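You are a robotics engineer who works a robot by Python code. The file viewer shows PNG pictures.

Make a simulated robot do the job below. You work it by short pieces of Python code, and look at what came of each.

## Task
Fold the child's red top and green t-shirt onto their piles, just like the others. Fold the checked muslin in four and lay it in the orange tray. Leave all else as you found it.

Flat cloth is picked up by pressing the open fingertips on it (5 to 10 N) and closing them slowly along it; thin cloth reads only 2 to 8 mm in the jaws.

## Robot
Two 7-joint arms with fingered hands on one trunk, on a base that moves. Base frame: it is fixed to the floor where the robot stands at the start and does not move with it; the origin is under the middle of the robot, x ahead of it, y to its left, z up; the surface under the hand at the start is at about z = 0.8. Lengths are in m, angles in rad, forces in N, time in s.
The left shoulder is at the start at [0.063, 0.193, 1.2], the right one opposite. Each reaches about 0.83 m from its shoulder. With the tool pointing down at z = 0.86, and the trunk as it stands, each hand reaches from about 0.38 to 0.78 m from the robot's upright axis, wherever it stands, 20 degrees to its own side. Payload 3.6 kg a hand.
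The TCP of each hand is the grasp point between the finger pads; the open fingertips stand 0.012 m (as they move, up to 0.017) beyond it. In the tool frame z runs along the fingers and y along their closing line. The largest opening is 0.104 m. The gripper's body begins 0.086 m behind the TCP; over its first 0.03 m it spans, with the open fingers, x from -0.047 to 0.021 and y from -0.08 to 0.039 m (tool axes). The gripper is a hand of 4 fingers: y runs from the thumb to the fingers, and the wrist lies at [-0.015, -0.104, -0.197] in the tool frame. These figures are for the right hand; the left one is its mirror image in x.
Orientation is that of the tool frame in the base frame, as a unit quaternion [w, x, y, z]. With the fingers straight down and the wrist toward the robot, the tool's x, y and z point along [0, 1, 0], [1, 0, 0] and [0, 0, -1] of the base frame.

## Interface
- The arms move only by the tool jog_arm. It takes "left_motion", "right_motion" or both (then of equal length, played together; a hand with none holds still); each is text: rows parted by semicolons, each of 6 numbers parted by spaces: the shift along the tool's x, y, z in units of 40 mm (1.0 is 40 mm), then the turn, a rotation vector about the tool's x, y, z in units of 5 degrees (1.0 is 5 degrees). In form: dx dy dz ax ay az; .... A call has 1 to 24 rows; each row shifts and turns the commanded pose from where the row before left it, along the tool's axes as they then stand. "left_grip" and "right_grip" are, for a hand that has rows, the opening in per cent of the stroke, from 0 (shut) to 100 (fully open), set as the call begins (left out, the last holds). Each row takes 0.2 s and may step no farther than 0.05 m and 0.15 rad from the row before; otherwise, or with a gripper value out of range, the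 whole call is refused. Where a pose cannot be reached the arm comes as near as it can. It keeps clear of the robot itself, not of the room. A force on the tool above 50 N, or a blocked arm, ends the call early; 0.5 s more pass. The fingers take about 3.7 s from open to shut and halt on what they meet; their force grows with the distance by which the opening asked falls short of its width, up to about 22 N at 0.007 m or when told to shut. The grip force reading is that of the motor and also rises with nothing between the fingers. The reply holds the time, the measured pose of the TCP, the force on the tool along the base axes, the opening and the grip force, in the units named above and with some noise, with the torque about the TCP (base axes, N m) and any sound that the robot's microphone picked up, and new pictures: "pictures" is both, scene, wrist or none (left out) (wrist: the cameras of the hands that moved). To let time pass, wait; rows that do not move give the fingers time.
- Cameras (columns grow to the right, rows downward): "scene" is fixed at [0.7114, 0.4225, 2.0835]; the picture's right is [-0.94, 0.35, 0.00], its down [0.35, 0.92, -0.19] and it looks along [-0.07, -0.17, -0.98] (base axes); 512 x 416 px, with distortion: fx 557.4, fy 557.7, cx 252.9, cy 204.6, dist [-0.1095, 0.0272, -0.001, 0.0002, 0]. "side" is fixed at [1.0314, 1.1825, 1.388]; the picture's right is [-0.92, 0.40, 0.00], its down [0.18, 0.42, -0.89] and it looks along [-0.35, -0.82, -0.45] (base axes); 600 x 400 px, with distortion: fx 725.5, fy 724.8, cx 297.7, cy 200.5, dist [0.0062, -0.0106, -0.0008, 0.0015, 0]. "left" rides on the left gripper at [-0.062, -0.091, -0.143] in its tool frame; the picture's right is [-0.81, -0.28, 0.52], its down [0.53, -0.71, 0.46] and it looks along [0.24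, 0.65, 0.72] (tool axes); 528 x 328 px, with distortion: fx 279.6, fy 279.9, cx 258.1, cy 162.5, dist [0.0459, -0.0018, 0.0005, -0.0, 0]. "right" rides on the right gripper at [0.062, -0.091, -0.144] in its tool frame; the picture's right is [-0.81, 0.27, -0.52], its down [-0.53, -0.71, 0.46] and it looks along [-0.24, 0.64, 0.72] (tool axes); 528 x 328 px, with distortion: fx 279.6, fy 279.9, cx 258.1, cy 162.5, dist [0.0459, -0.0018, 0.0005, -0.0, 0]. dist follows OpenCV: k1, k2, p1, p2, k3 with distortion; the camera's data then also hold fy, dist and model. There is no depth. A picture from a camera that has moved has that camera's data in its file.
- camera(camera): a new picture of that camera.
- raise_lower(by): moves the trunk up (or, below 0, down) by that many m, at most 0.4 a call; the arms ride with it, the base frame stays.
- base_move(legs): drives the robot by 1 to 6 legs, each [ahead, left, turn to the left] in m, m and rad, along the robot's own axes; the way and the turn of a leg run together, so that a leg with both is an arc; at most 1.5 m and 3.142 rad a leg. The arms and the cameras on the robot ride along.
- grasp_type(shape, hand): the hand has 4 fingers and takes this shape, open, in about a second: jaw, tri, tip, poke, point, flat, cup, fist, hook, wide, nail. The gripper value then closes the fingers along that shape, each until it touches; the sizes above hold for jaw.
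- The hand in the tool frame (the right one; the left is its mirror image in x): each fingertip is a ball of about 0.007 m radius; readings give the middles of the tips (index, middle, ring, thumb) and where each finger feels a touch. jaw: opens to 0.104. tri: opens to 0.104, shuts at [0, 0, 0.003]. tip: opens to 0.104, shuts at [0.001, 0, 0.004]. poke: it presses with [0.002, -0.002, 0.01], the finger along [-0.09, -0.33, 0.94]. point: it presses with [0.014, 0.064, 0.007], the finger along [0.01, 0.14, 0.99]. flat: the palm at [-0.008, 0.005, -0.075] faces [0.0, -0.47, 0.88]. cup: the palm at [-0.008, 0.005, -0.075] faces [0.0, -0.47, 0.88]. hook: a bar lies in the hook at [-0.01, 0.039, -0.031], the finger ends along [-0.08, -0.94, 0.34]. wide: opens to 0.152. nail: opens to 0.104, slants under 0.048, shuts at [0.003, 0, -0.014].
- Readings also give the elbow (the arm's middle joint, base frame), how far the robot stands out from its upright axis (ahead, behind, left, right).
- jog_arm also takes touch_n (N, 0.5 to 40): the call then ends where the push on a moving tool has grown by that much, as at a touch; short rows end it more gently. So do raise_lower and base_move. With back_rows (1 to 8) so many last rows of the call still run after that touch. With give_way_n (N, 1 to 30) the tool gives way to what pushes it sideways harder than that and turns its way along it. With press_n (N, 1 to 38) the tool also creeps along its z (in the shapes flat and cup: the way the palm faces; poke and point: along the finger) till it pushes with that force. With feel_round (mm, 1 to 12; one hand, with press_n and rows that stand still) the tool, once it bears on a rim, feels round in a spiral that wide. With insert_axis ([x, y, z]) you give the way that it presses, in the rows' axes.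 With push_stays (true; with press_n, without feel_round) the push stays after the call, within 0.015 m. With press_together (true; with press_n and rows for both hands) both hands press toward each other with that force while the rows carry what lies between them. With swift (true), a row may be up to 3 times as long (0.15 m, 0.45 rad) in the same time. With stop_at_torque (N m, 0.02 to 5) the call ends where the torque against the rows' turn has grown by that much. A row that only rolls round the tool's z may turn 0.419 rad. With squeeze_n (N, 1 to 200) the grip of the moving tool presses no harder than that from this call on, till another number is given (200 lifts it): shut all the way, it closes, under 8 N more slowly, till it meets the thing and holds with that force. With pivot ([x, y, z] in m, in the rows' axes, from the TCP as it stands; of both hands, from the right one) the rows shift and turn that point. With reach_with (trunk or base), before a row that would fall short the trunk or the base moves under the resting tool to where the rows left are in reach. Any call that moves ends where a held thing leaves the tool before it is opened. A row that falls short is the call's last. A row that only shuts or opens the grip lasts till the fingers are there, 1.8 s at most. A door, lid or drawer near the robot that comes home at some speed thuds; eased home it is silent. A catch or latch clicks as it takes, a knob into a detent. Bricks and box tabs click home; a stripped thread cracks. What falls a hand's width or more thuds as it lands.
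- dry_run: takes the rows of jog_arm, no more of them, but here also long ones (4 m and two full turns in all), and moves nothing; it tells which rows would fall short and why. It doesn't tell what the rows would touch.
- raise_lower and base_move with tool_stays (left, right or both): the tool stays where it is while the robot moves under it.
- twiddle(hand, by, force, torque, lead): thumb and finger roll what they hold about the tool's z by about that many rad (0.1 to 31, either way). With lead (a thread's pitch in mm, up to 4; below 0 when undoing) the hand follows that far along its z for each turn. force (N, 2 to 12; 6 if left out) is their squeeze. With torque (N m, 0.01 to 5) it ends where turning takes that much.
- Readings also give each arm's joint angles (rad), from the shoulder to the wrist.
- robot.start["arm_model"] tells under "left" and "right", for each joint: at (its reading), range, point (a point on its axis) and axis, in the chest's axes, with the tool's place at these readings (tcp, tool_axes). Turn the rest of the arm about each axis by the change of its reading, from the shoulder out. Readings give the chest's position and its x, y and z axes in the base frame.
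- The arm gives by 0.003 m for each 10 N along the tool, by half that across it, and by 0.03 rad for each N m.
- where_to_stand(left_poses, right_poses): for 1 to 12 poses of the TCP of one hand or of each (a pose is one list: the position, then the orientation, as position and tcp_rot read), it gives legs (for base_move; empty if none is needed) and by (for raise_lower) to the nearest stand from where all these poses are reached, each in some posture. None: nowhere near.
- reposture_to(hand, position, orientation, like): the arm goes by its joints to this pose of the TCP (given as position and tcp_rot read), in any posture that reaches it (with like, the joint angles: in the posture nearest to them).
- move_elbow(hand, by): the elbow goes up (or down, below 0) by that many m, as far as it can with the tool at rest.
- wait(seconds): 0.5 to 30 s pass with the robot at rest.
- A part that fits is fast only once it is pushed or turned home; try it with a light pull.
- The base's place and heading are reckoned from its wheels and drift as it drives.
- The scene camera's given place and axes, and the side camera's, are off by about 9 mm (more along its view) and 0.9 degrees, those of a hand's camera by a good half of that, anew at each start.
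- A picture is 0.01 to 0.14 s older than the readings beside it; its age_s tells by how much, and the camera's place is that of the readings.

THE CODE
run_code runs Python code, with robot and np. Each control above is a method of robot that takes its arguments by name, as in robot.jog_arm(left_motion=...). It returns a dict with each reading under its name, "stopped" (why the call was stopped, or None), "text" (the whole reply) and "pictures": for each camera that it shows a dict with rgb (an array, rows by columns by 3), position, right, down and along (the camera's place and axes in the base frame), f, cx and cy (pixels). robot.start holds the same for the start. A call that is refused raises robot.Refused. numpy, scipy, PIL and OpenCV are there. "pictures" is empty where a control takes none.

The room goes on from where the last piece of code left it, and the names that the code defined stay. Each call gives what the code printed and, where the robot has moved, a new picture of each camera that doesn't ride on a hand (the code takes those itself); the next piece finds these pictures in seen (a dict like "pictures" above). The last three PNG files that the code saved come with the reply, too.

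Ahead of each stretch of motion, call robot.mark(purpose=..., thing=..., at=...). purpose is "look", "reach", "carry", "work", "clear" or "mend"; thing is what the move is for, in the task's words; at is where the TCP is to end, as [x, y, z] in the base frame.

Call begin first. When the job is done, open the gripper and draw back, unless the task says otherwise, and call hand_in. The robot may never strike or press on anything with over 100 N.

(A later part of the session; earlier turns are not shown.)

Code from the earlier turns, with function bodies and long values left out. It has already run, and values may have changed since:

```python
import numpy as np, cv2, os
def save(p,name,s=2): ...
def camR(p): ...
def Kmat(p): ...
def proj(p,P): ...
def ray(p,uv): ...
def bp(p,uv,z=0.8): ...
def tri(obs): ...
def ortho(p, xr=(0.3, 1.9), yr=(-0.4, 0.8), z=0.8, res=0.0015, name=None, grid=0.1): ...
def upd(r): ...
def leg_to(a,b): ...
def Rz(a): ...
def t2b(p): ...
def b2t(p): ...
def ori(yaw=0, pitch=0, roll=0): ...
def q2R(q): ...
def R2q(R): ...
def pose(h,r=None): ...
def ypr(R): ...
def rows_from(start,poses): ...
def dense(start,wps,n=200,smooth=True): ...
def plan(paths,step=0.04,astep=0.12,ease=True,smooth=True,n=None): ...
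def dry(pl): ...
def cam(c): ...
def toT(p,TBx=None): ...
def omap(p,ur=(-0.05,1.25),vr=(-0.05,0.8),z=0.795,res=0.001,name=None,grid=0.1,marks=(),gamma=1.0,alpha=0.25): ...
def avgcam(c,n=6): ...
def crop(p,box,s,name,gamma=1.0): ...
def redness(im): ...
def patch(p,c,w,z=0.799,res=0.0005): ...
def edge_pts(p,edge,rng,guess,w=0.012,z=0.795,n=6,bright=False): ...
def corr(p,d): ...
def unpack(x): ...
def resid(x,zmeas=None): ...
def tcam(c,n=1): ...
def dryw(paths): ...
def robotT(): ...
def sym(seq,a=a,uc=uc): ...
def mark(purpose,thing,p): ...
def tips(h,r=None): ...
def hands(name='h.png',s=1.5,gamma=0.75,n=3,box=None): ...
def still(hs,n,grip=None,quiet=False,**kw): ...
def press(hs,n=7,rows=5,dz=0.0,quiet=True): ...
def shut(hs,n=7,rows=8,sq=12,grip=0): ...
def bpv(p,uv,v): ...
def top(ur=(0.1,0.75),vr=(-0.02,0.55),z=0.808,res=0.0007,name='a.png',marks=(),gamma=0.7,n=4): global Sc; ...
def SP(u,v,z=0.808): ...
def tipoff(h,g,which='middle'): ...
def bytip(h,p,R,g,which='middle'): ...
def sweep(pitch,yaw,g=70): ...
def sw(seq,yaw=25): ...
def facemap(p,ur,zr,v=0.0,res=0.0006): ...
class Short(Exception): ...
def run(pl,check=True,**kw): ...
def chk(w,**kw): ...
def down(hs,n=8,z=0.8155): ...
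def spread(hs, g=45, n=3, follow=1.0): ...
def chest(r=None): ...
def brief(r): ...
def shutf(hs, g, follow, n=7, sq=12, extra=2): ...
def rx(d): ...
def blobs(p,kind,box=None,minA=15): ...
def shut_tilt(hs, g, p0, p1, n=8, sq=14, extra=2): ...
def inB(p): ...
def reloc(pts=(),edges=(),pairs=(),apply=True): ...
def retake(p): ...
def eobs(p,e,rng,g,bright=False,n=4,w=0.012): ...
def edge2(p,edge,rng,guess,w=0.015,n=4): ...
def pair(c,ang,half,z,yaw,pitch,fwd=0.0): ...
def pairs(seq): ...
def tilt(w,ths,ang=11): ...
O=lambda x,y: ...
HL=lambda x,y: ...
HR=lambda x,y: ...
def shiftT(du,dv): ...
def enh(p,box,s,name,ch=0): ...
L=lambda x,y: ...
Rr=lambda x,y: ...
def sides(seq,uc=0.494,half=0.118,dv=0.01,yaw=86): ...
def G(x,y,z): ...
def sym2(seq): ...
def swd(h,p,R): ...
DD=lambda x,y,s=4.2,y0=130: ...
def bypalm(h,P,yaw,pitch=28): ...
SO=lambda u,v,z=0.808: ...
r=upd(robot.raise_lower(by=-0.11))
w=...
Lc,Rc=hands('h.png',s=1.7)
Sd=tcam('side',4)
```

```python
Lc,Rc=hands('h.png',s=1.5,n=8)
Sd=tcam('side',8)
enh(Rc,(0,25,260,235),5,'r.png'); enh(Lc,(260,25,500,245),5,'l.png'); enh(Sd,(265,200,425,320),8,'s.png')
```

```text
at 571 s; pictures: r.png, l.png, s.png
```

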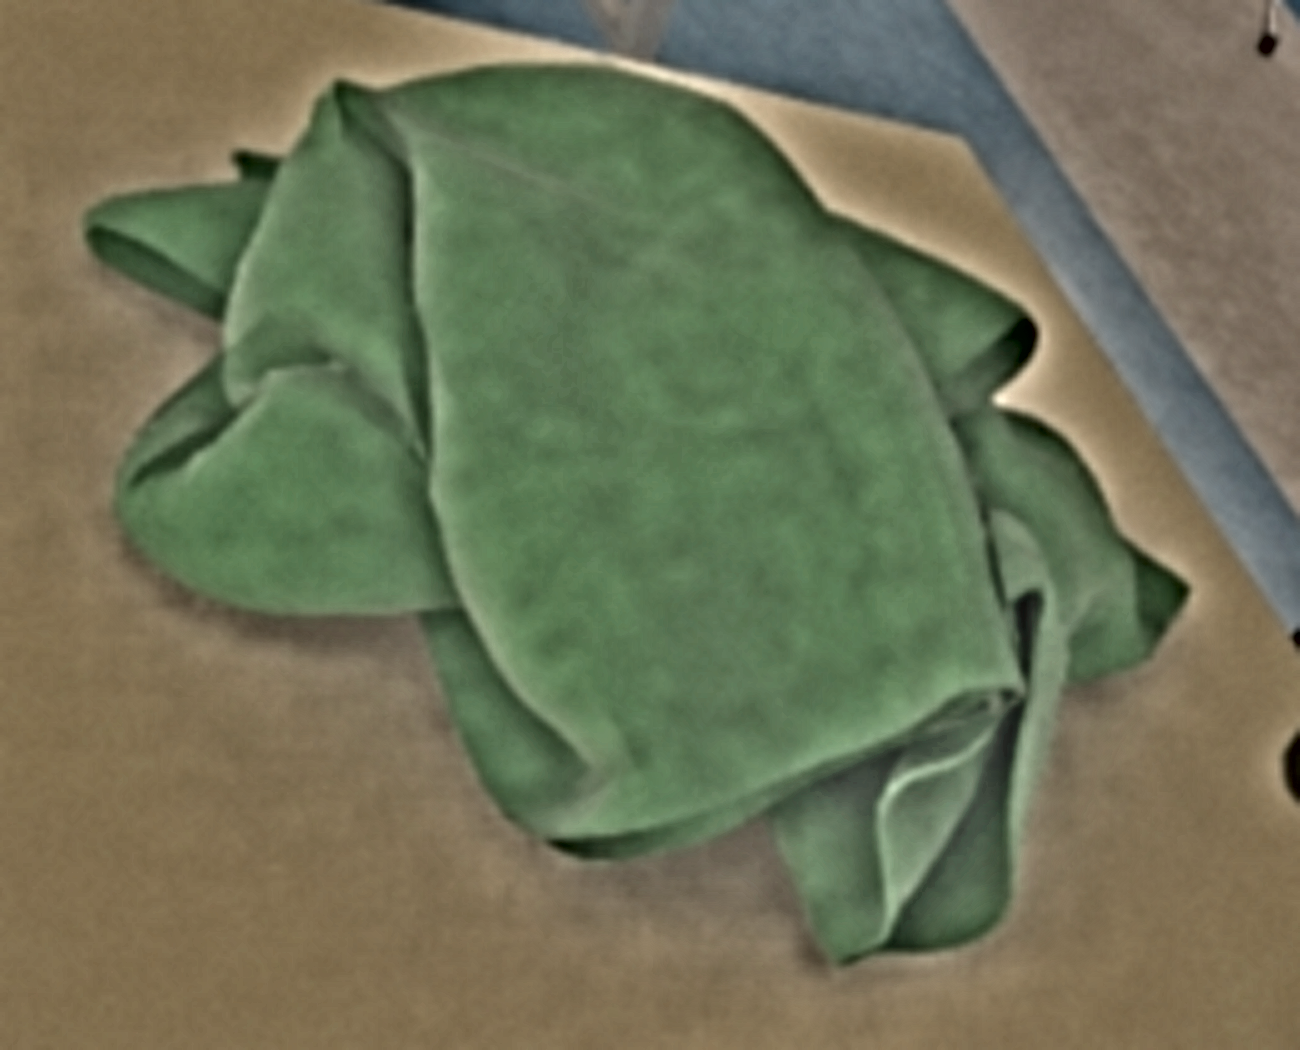

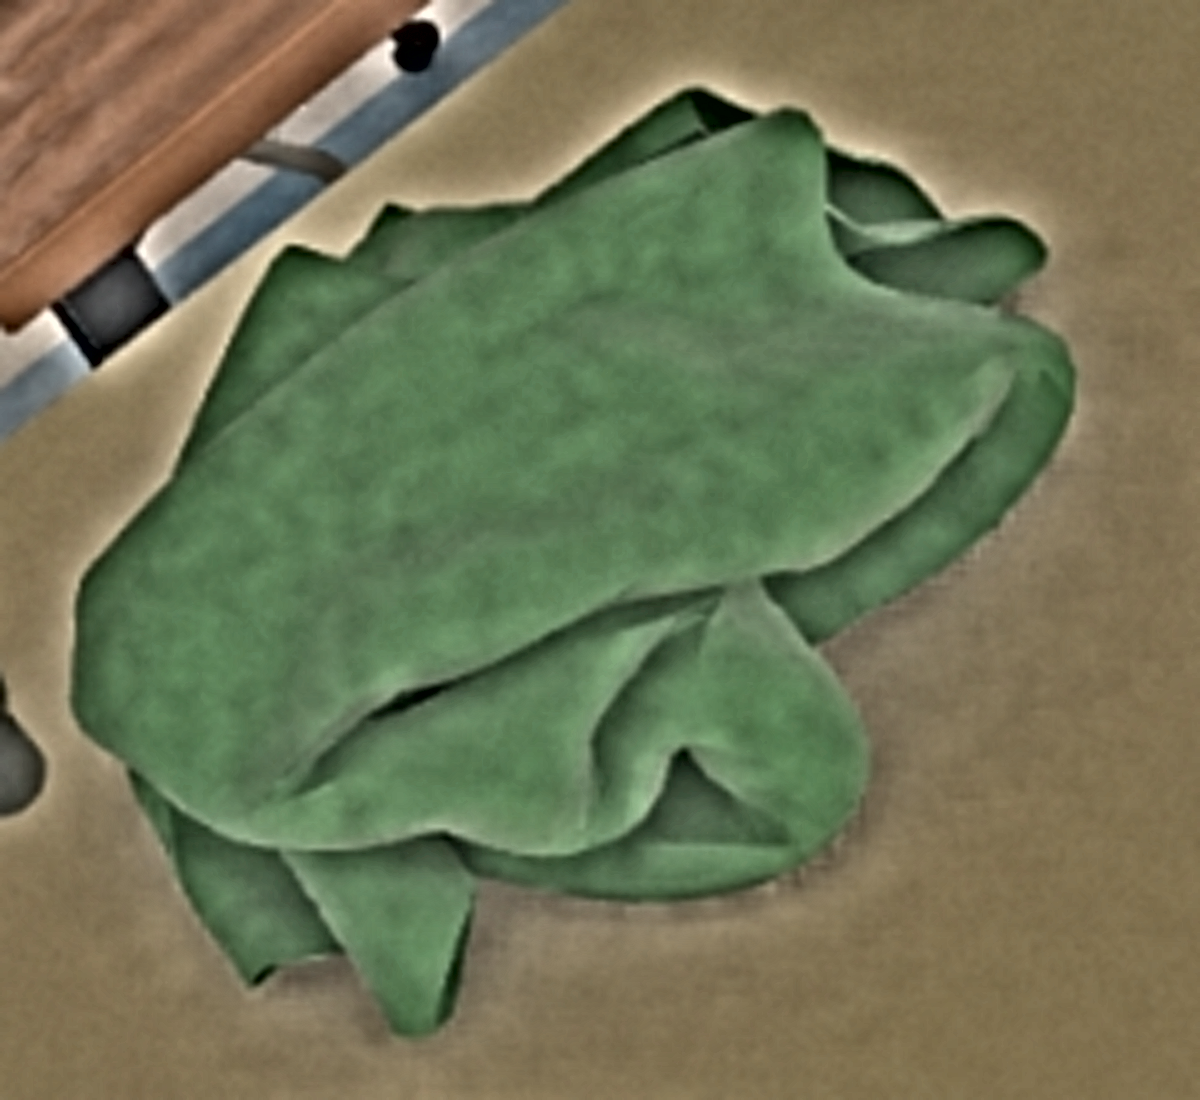

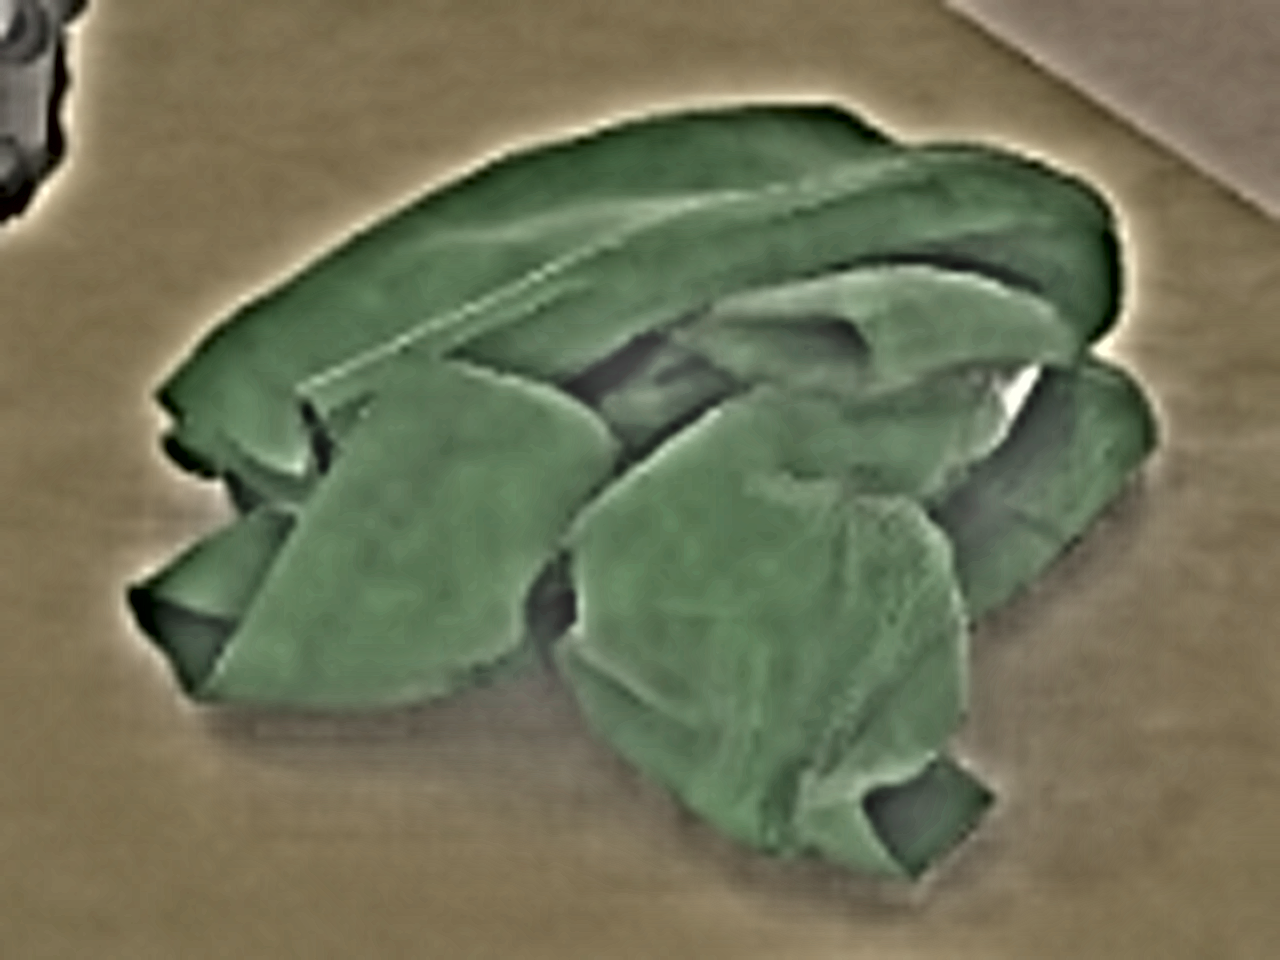

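```python
rr=lambda x,y:(Rc,np.array([x/5,y/5+25])); ll=lambda x,y:(Lc,np.array([x/5+260,y/5+25])); ss=lambda x,y:(Sd,np.array([x/8+265,y/8+200]))
for nm,o in dict(near_top=[rr(600,790),ll(1020,350),ss(160,398)],near_bot=[rr(570,850),ll(1072,385),ss(168,440)],ridge=[rr(1020,690),ll(800,112),ss(300,390)],
  pleat1=[rr(842,962),ll(1045,255),ss(130,597)],pleat2=[rr(1000,925),ss(200,692)],pleat3=[rr(1020,520),ll(695,90),ss(450,355)],sleeve=[rr(1190,592),ss(915,878)],
  nl=[rr(85,222),ll(420,1035)],nl2=[rr(237,155),ll(255,987)],loop=[rr(115,500),ll(800,850)]).items():
    X,e=tri(o); print(nm,np.round(X,3),np.round(e,4))
print(chest()); print(robotT())
```

```text
near_top [0.26  0.514 0.828] [0.0021 0.0025 0.0024]
near_bot [0.262 0.512 0.817] [0.002  0.0023 0.0025]
ridge [0.267 0.573 0.857] [0.0038 0.0034 0.003 ]
pleat1 [0.291 0.549 0.809] [0.0023 0.0013 0.0023]
pleat2 [0.295 0.584 0.81 ] [0.0012 0.0012]
pleat3 [0.246 0.583 0.87 ] [0.0042 0.0071 0.005 ]
sleeve [0.217 0.695 0.809] [0.0016 0.0016]
nl [0.104 0.483 0.802] [0.0012 0.0012]
nl2 [0.081 0.511 0.803] [0.0017 0.0017]
loop [0.178 0.471 0.807] [0.0005 0.0005]
(array([ 0.2743, -0.1291,  1.1476]), np.float64(30.35790885376064), {'left': array([ 0.0813, -0.1177,  1.1375]), 'right': array([ 0.4663, -0.106 ,  1.1375])})
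(array([ 0.278 , -0.1856]), np.float64(2.003828349841811))
at 571 s; pictures: none, as the robot has not moved
```

```python
R=ori(52,7); p,_=bytip('right',(0.235,0.529,0.819),R,38); print(p,swd('right',p,R))
w={'right':[((0.275,0.508,0.885),R),((p[0]+0.002,p[1]-0.001,0.85),R),((p[0],p[1],0.824),R)]}
print(chk(w))
mark('reach','green t-shirt',p)
run(plan(w,step=0.03),grip={'right':38},quiet=True)
down(['right'],7,z=0.816)
Lc,Rc=hands('h.png')
```

```text
[0.2499 0.5034 0.8196] 0.57
every row is in reach
press right p [0.2486 0.504  0.8167] F [ 1.3 -1.2  7.8] centre of load (tool) [0.005 0.001 0.   ] None
at 575 s; pictures: scene, side, h.png
```

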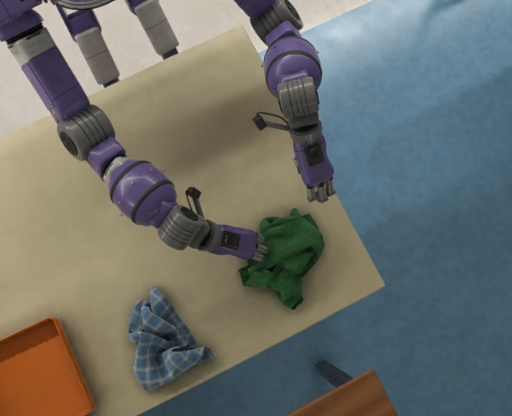

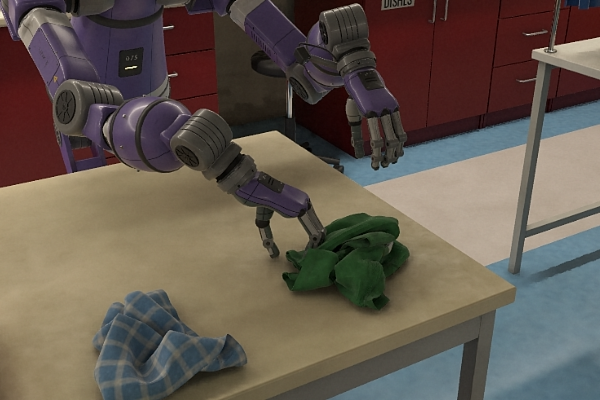

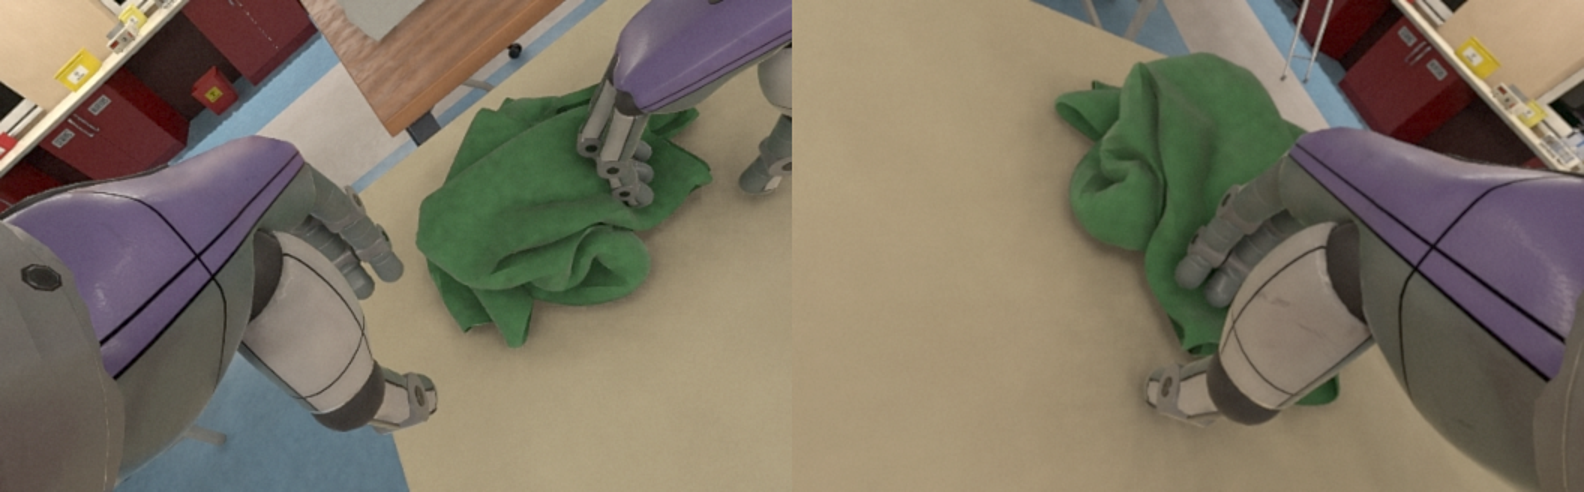

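```python
mark('work','green t-shirt',(0.36,0.42,0.90))
shutf(['right'],38,0.6,n=7,sq=13)
p,R=pose('right')
w={'right':[((p[0]+0.008,p[1]-0.006,0.85),R),((0.29,0.47,0.885),ori(50,7)),((0.345,0.425,0.895),ori(48,7))]}
run(plan(w,step=0.025))
Lc,Rc=hands('h.png'); top(ur=(-0.02,0.70),vr=(0.25,0.76),z=0.83,res=0.0007,name='a.png')
```

```text
shut right p [0.2389 0.5111 0.8169] open 0.0 grip 12.9 F [0.4, -0.5, 6.7] tips [[0.005, 0.0031, 0.0039], [-0.0112, 0.0042, 0.0038], [-0.0281, -0.0002, -0.0007], [-0.0015, -0.0108, 0.0049]] None 
t=579.1 stopped=None
  left: p=[0.0748 0.4595 0.9182] ypr=[-4.9  6.   0.1] F=[ 0.1 -0.1 -0.1] open=0.0462 grip=0.1
  right: p=[0.346  0.4248 0.8917] ypr=[48.2  7.   0.2] F=[ 0.1  0.9 -0.5] open=0.0 grip=12.8 
  right joints allow a turn about the tool's z of: [2.269, -1.396]
  elbows [-0.034  0.105  0.95 ] [0.556 0.119 0.938] trunk [-0.371, 0.165]
at 580 s; pictures: scene, side, h.png, a.png
```

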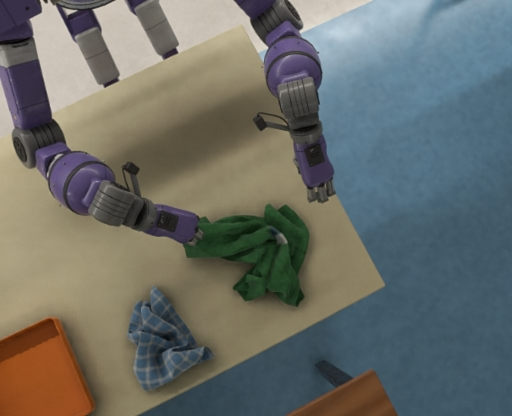

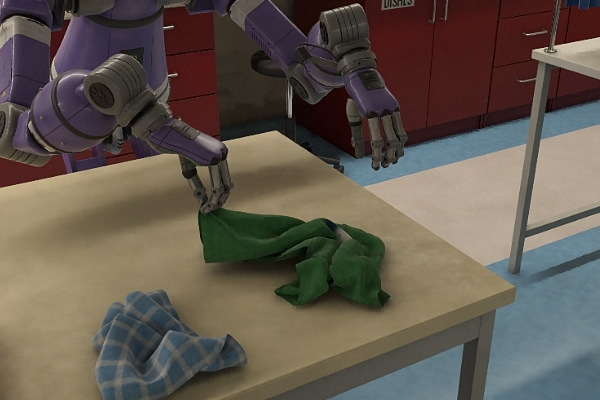

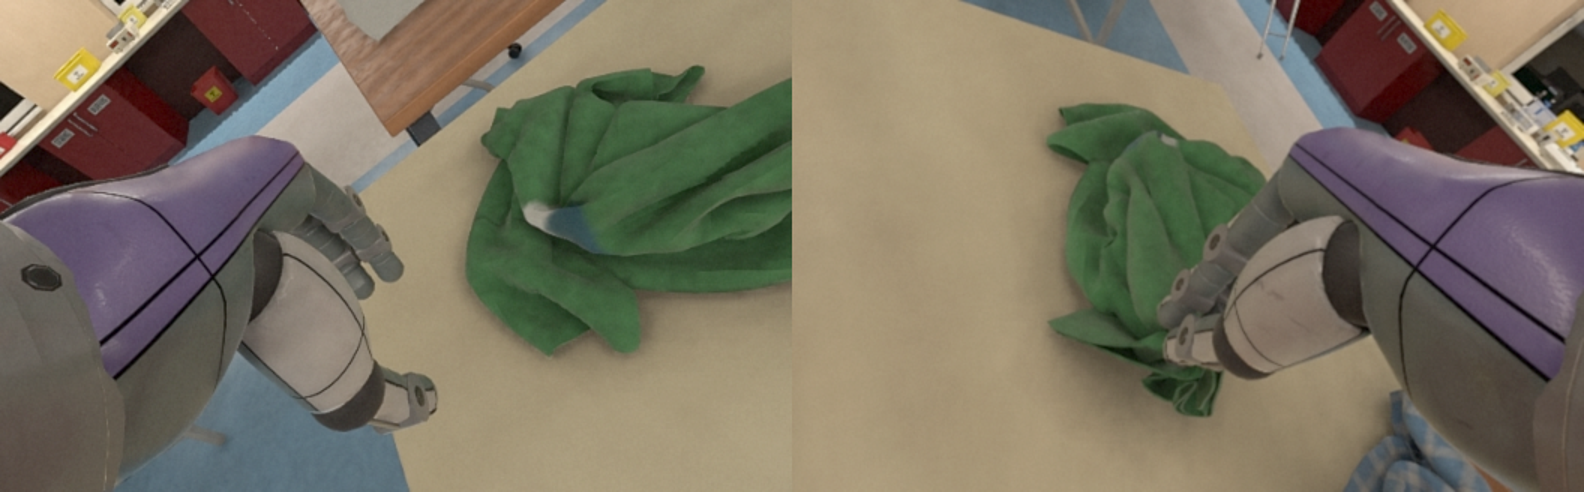

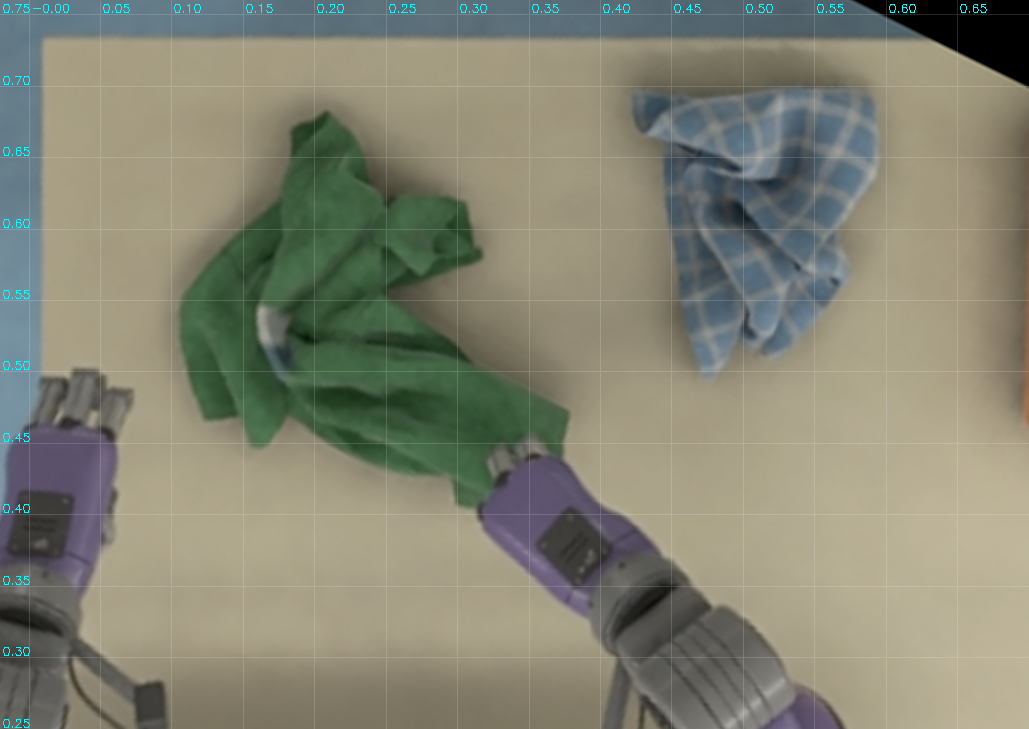

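```python
Lc,Rc=hands('h.png',s=1.5,n=6)
Sd=tcam('side',8)
enh(Rc,(150,55,330,290),4.5,'r.png'); enh(Lc,(295,30,528,250),5,'l.png'); enh(Sd,(180,180,410,320),6,'s.png')
```

```text
at 580 s; pictures: r.png, l.png, s.png
```

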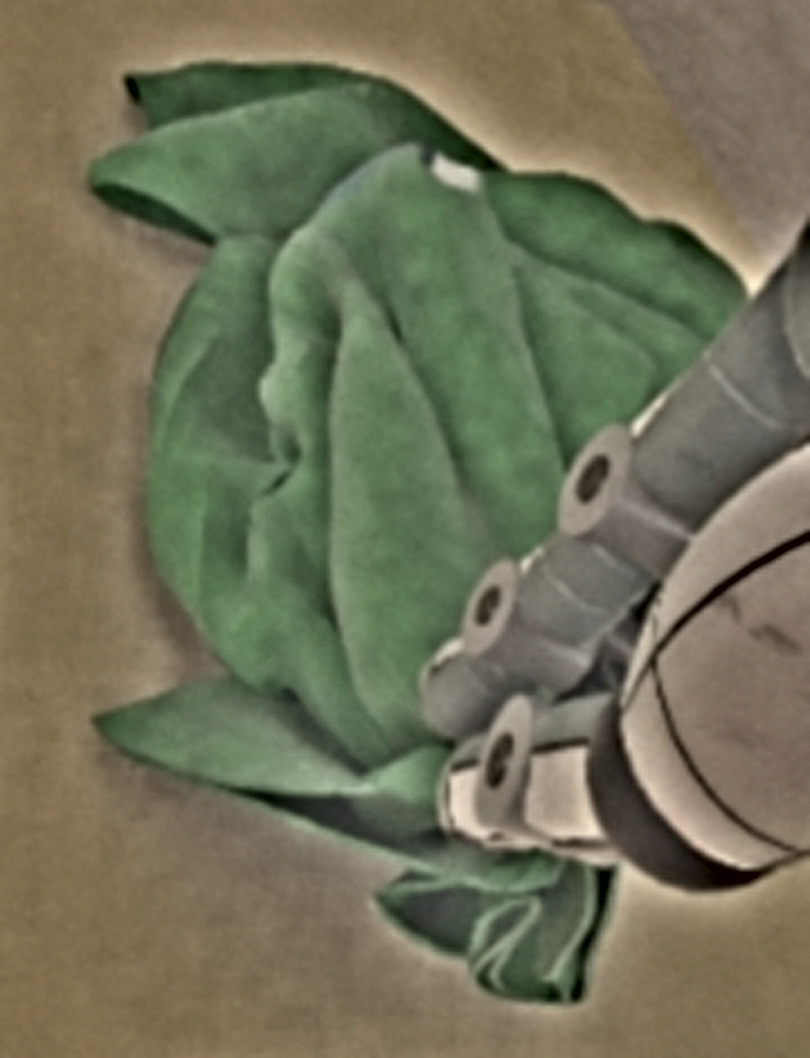

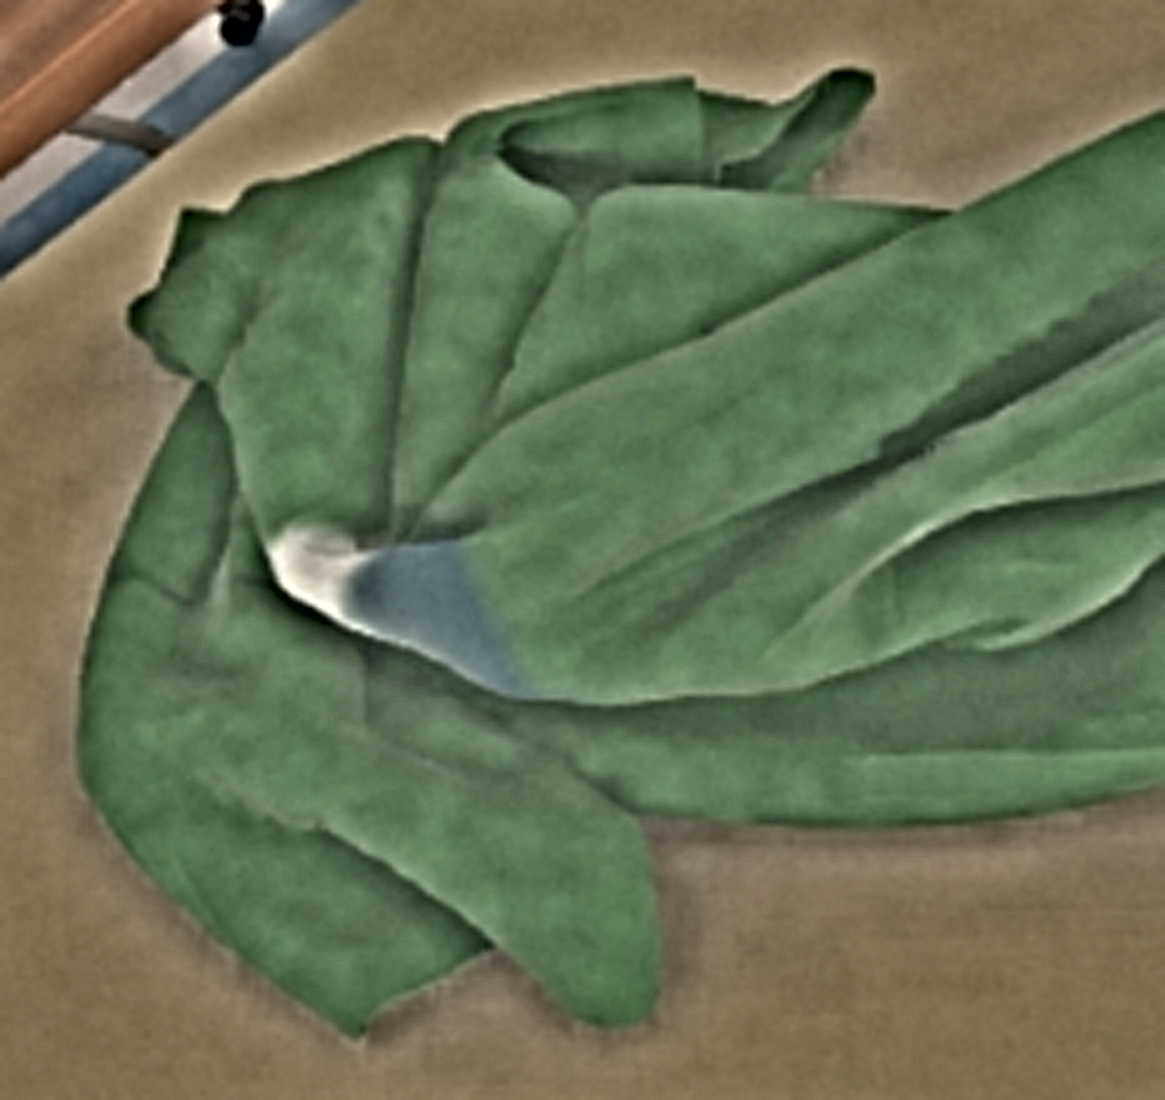

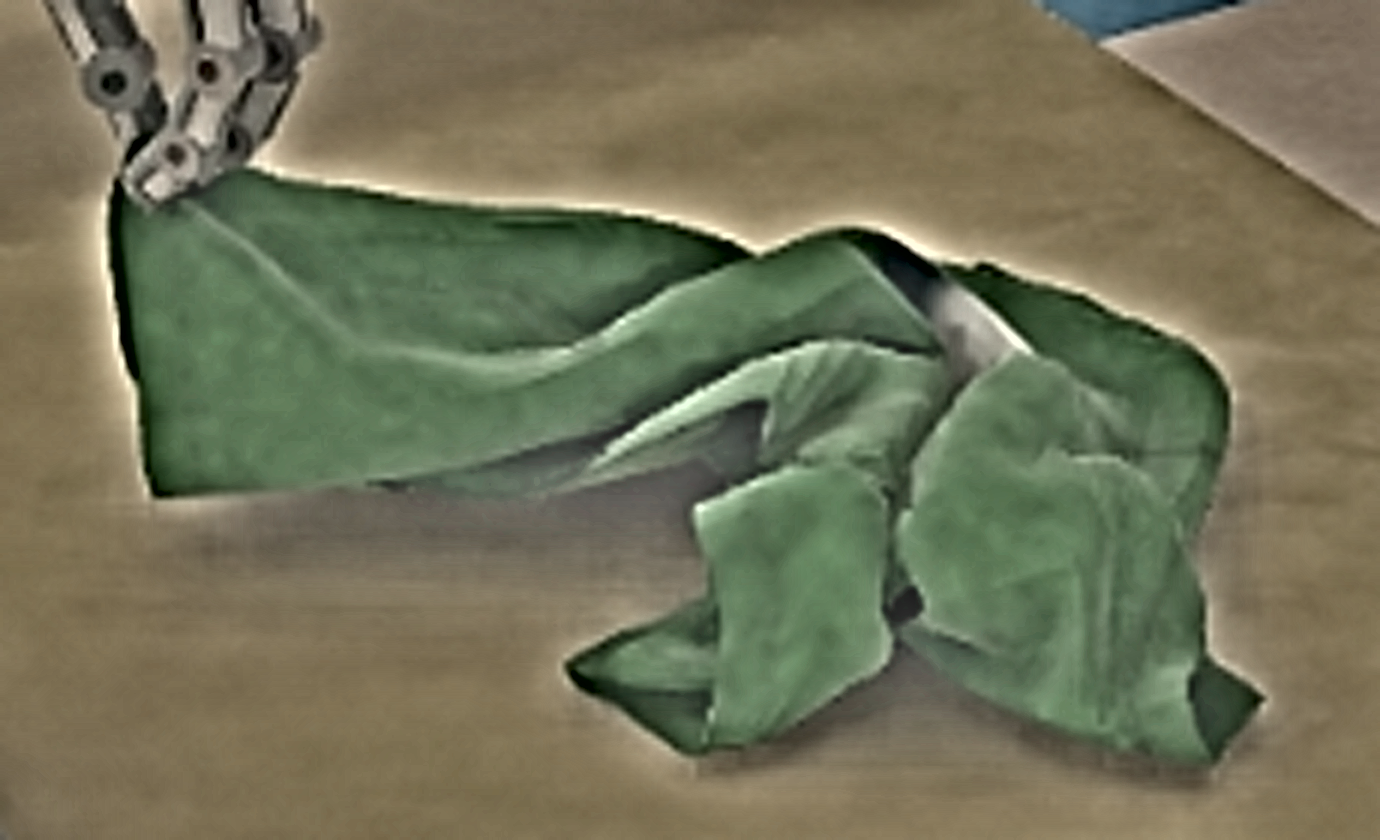

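```python
rr=lambda x,y:(Rc,np.array([x/4.5+150,y/4.5+55])); ll=lambda x,y:(Lc,np.array([x/5+295,y/5+30])); ss=lambda x,y:(Sd,np.array([x/6+180,y/6+180]))
for nm,o in dict(cuffL=[rr(128,80),ll(360,1035)],loopL=[rr(92,180),ll(620,1020)],print=[rr(430,160),ll(350,600),ss(935,285)],cuffR1=[ll(868,80),ss(565,665)],cuffR2=[ll(695,80),ss(700,512)],
  collar=[ll(130,315),ss(1263,698)],collar2=[ll(185,212),ss(1215,762)]).items():
    X,e=tri(o); print(nm,np.round(X,3),np.round(e,4))
for q in [(78,750),(120,590),(200,390),(490,950),(200,900)]: print(q,np.round(bp(*ll(*q),0.812),3),np.round(bp(*ll(*q),0.83),3))
top(ur=(0.05,0.42),vr=(0.38,0.72),z=0.812,res=0.00035,name='a.png',n=8)
```

```text
cuffL [0.12  0.467 0.801] [0.0016 0.0016]
loopL [0.156 0.448 0.798] [0.0012 0.0012]
print [0.171 0.52  0.84 ] [0.0059 0.0064 0.0039]
cuffR1 [0.317 0.58  0.809] [0.0001 0.0001]
cuffR2 [0.281 0.578 0.84 ] [0.0014 0.0014]
collar [0.181 0.672 0.806] [0.0018 0.0018]
collar2 [0.21  0.691 0.809] [0.0027 0.0027]
(78, 750) [0.105 0.548 0.812] [0.107 0.533 0.83 ]
(120, 590) [0.134 0.58  0.812] [0.134 0.563 0.83 ]
(200, 390) [0.18  0.621 0.812] [0.176 0.601 0.83 ]
(490, 950) [0.146 0.461 0.812] [0.145 0.453 0.83 ]
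(200, 900) [0.11  0.5   0.812] [0.111 0.488 0.83 ]
at 580 s; pictures: a.png
```

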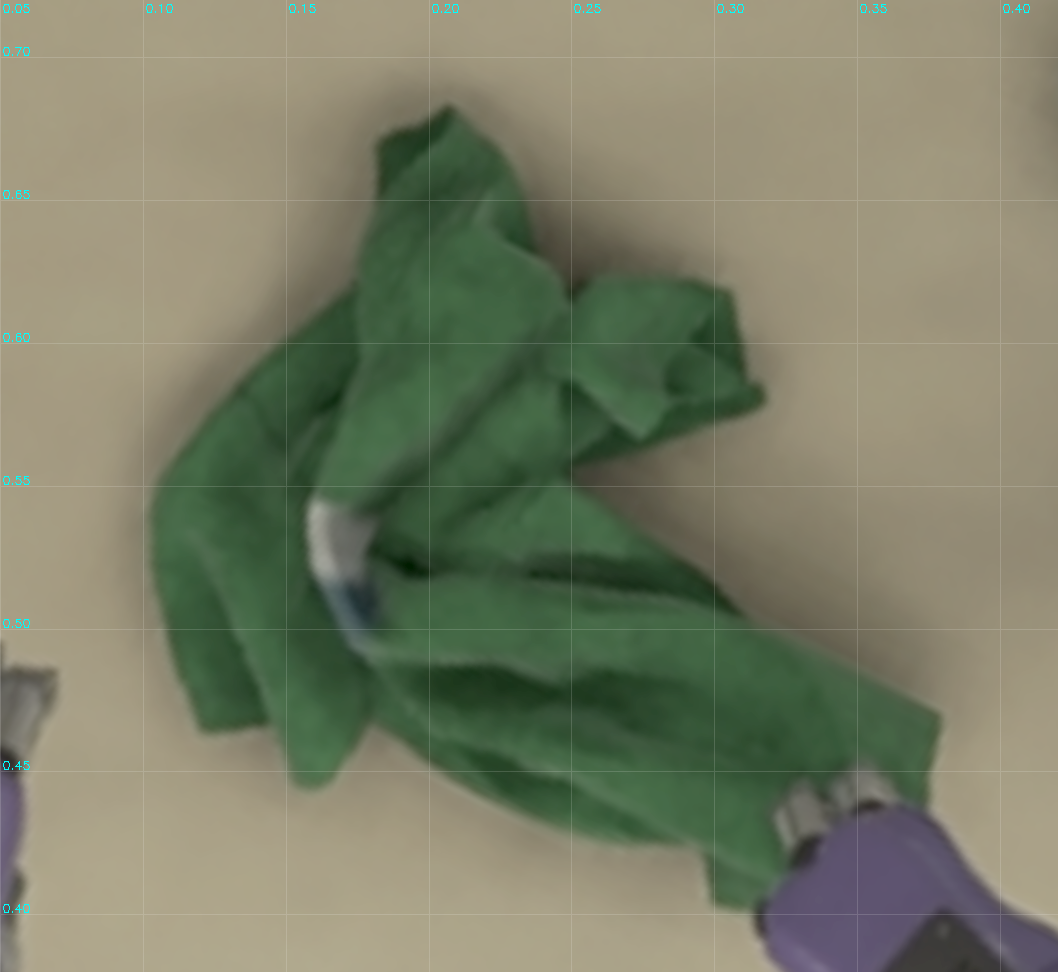

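```python
R=ori(-40,5); p,_=bytip('left',(0.129,0.500,0.815),R,34); print(p,swd('left',p,R))
w={'left':[((0.108,0.468,0.872),ori(-33,5)),((p[0],p[1],0.842),R),((p[0],p[1],0.822),R)]}
print(chk(w))
mark('reach','green t-shirt',p)
run(plan(w,step=0.03),grip={'left':34},quiet=True)
down(['left'],7,z=0.815)
Lc,Rc=hands('h.png')
```

```text
[0.1211 0.4734 0.8168] 0.528
every row is in reach
press left p [0.1221 0.4749 0.8138] F [-0.6 -1.3  7.2] centre of load (tool) [-0.003 -0.027  0.003] None
at 583 s; pictures: scene, side, h.png
```

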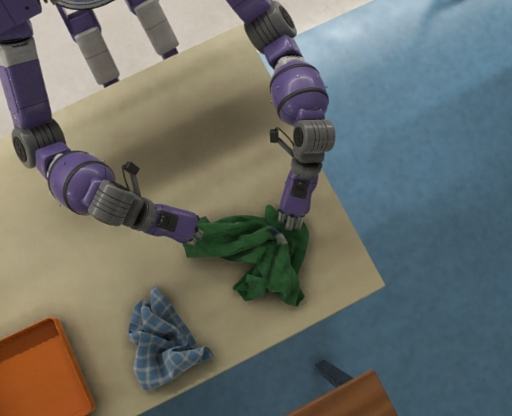

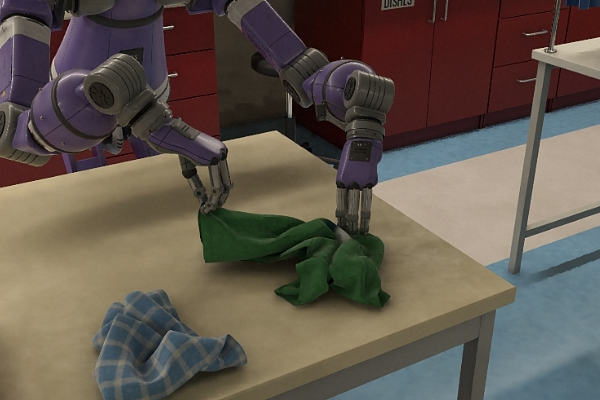

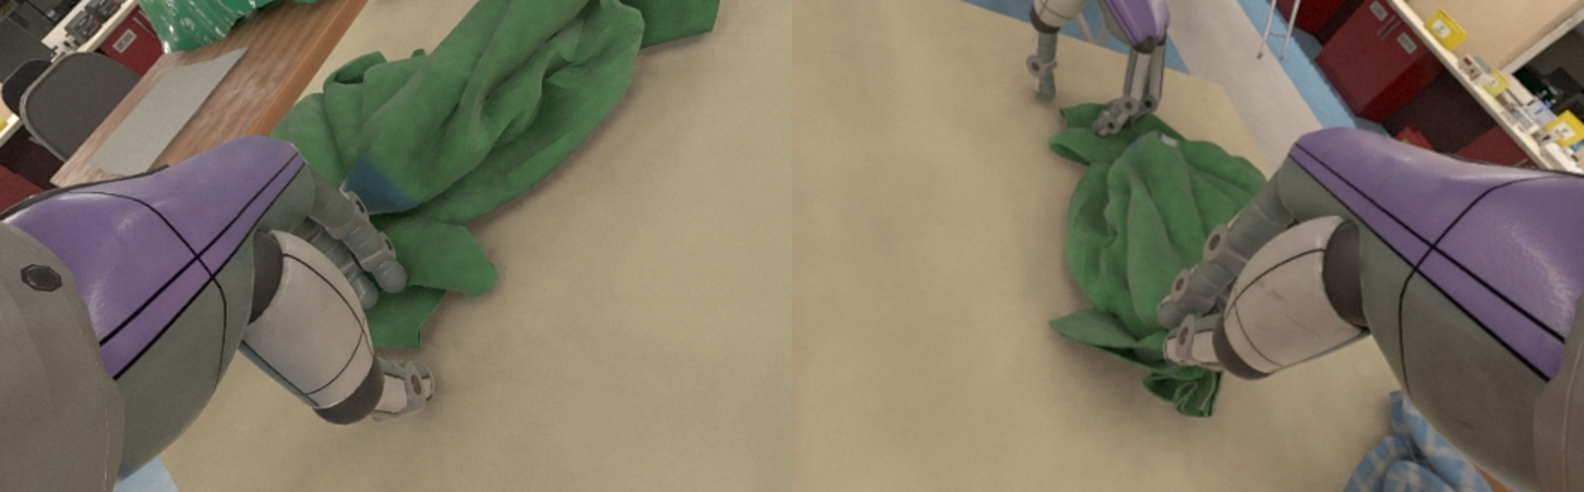

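```python
mark('work','green t-shirt',(0.35,0.27,0.85))
shutf(['left'],34,0.7,n=7,sq=13)
p,R=pose('left'); q,Q=pose('right')
w={'left':[((p[0]-0.008,p[1]-0.008,0.84),R),((0.09,0.45,0.86),ori(-50,5)),((0.06,0.43,0.865),ori(-60,5))],
   'right':[((0.348,0.40,0.89),ori(46,7)),((0.35,0.335,0.875),ori(42,7)),((0.345,0.27,0.86),ori(38,7))]}
print(chk(w))
run(plan(w,step=0.025))
Lc,Rc=hands('h.png'); top(ur=(-0.02,0.62),vr=(0.2,0.72),z=0.815,res=0.0006,name='a.png')
```

```text
shut left p [0.1306 0.4845 0.8136] open 0.0 grip 12.6 F [-0.6, -1.3, 5.7] tips [[-0.0076, 0.0005, 0.0037], [0.0111, 0.0023, 0.0048], [0.0286, 0.0, -0.0006], [0.0006, -0.0098, 0.0029]] None 
every row is in reach
t=587.0 stopped=None
  left: p=[0.0599 0.4305 0.8619] ypr=[-60.3   4.9   0.4] F=[0.3 0.  0.1] open=0.0 grip=13.2
  right: p=[0.3446 0.271  0.8599] ypr=[38.   7.2 -0.1] F=[-0.1  0.8 -0.1] open=0.0 grip=13.1 
  left joints allow a turn about the tool's z of: [0.698, -3.316] | right joints allow a turn about the tool's z of: [1.571, -3.84]
  elbows [-0.064  0.104  0.97 ] [0.596 0.006 0.875] trunk [-0.371, 0.165]
at 587 s; pictures: scene, side, h.png, a.png
```

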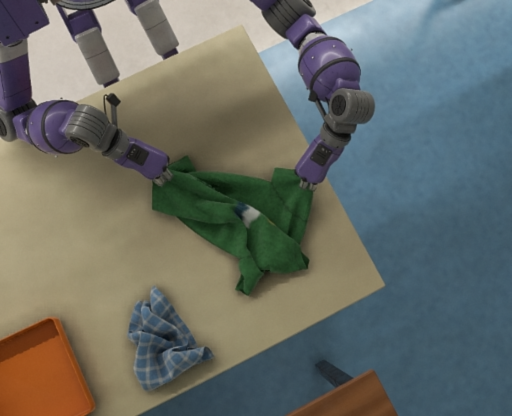

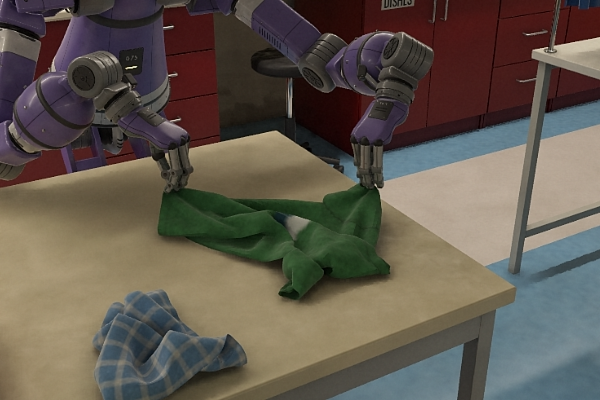

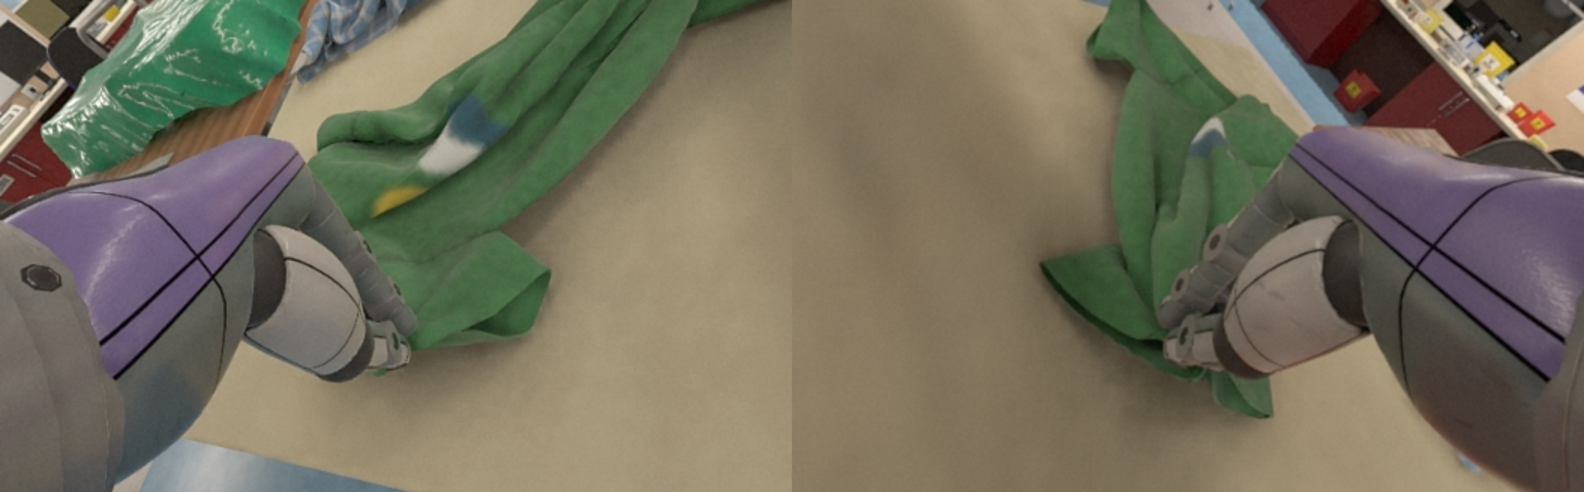

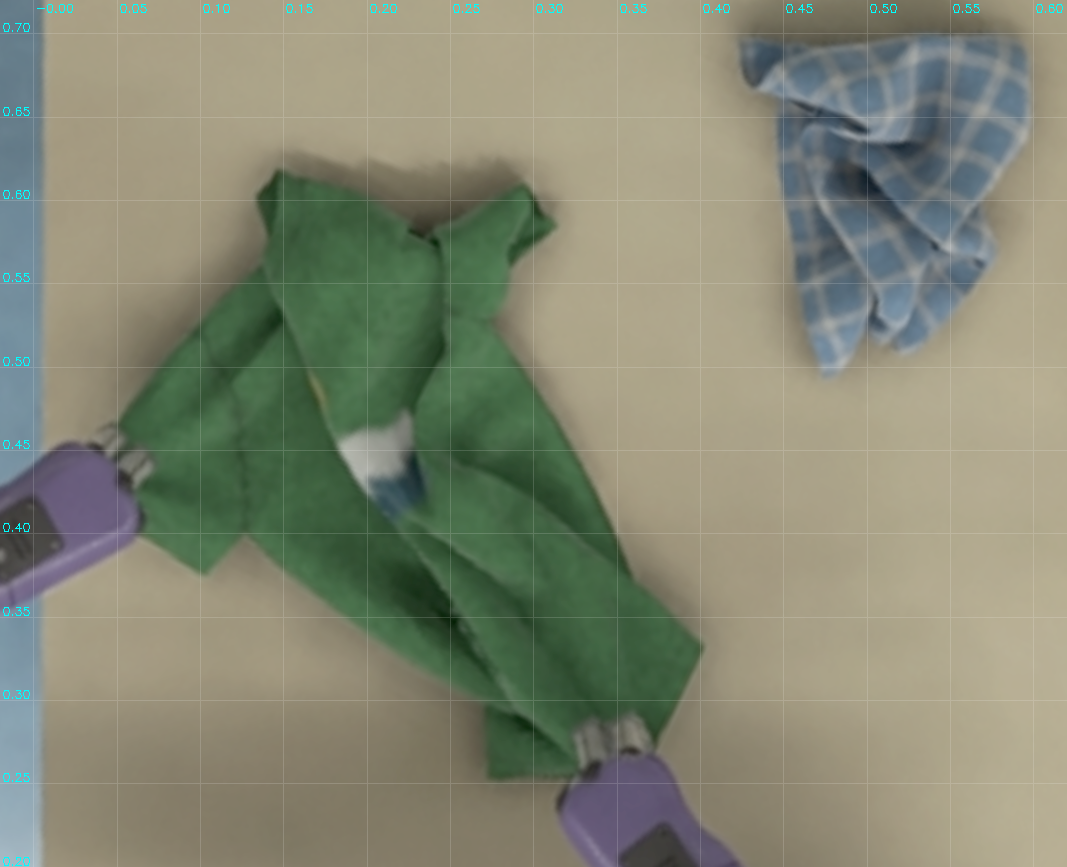

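```python
w={'left':[((0.065,0.37,0.862),ori(-60,5)),((0.07,0.30,0.86),ori(-60,5))],
   'right':[((0.345,0.21,0.85),ori(36,7)),((0.345,0.15,0.835),ori(34,7))]}
print(chk(w),swd('right',*w['right'][-1]))
mark('work','green t-shirt',w['right'][-1][0])
run(plan(w,step=0.03))
Lc,Rc=hands('h.png'); top(ur=(-0.02,0.55),vr=(0.08,0.62),z=0.815,res=0.00055,name='a.png')
Sd=tcam('side',6); enh(Sd,(130,130,410,300),5,'s.png')
```

```text
right hand would fall short: row 3, 4, 5 (row 3: joint 4 at its end (1 is at the shoulder); short by 0.012 m and 0.0 rad; the last pose is in reach with the trunk moved b 0.203
Traceback (most recent call last):
  File "code182", line 5, in <module>
    run(plan(w,step=0.03))
    ~~~^^^^^^^^^^^^^^^^^^^
  File "code32", line 7, in run
    if 'fall short' in t: raise Short('\n'.join(l for l in t.split('\n') if 'fingertips at' not in l))
                          ^^^^^^^^^^^^^^^^^^^^^^^^^^^^^^^^^^^^^^^^^^^^^^^^^^^^^^^^^^^^^^^^^^^^^^^^^^^^
Short: right hand would fall short: row 4, 5, 6 (row 4: joint 4 at its end (1 is at the shoulder); short by 0.022 m and 0.017 rad; the last pose is in reach with the trunk moved by 0.05 m; with reach_with the robot looks for a place from which the rows are in reach)
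at 587 s; pictures: scene, side
```

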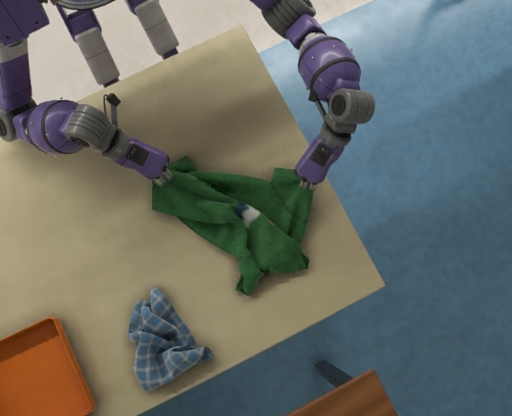

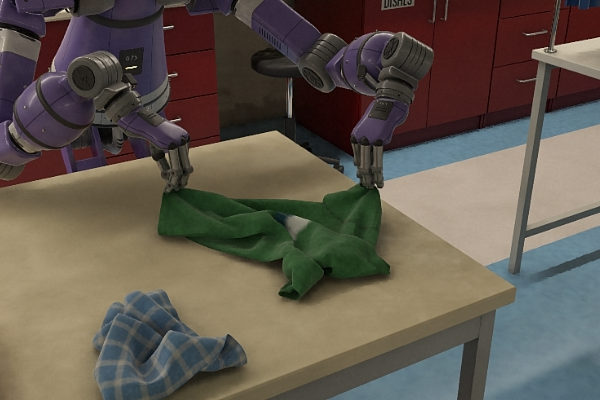

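```python
w={'left':[((0.065,0.37,0.862),ori(-60,5)),((0.07,0.305,0.86),ori(-60,5))],
   'right':[((0.345,0.215,0.85),rx(-8)*ori(42,5)),((0.345,0.155,0.835),rx(-17)*ori(46,3))]}
print(chk(w),swd('right',*w['right'][-1]))
mark('work','green t-shirt',w['right'][-1][0])
run(plan(w,step=0.03))
Lc,Rc=hands('h.png'); top(ur=(-0.02,0.55),vr=(0.08,0.62),z=0.815,res=0.00055,name='a.png')
Sd=tcam('side',6); enh(Sd,(130,130,410,300),5,'s.png')
```

```text
every row is in reach 0.272
t=589.1 stopped=None
  left: p=[0.0705 0.3042 0.8597] ypr=[-60.1   4.8  -0.1] F=[ 0.2 -0.  -0.1] open=0.0 grip=13.0
  right: p=[0.3456 0.155  0.8351] ypr=[46.8 -8.8 12.4] F=[-0.1  1.   0. ] open=0.0 grip=12.8 
  left joints allow a turn about the tool's z of: [2.793, -1.745] | right joints allow a turn about the tool's z of: [0.698, -3.665]
  elbows [-0.114  0.005  0.926] [ 0.607 -0.02   0.871] trunk [-0.371, 0.165]
at 589 s; pictures: scene, side, h.png, a.png, s.png
```

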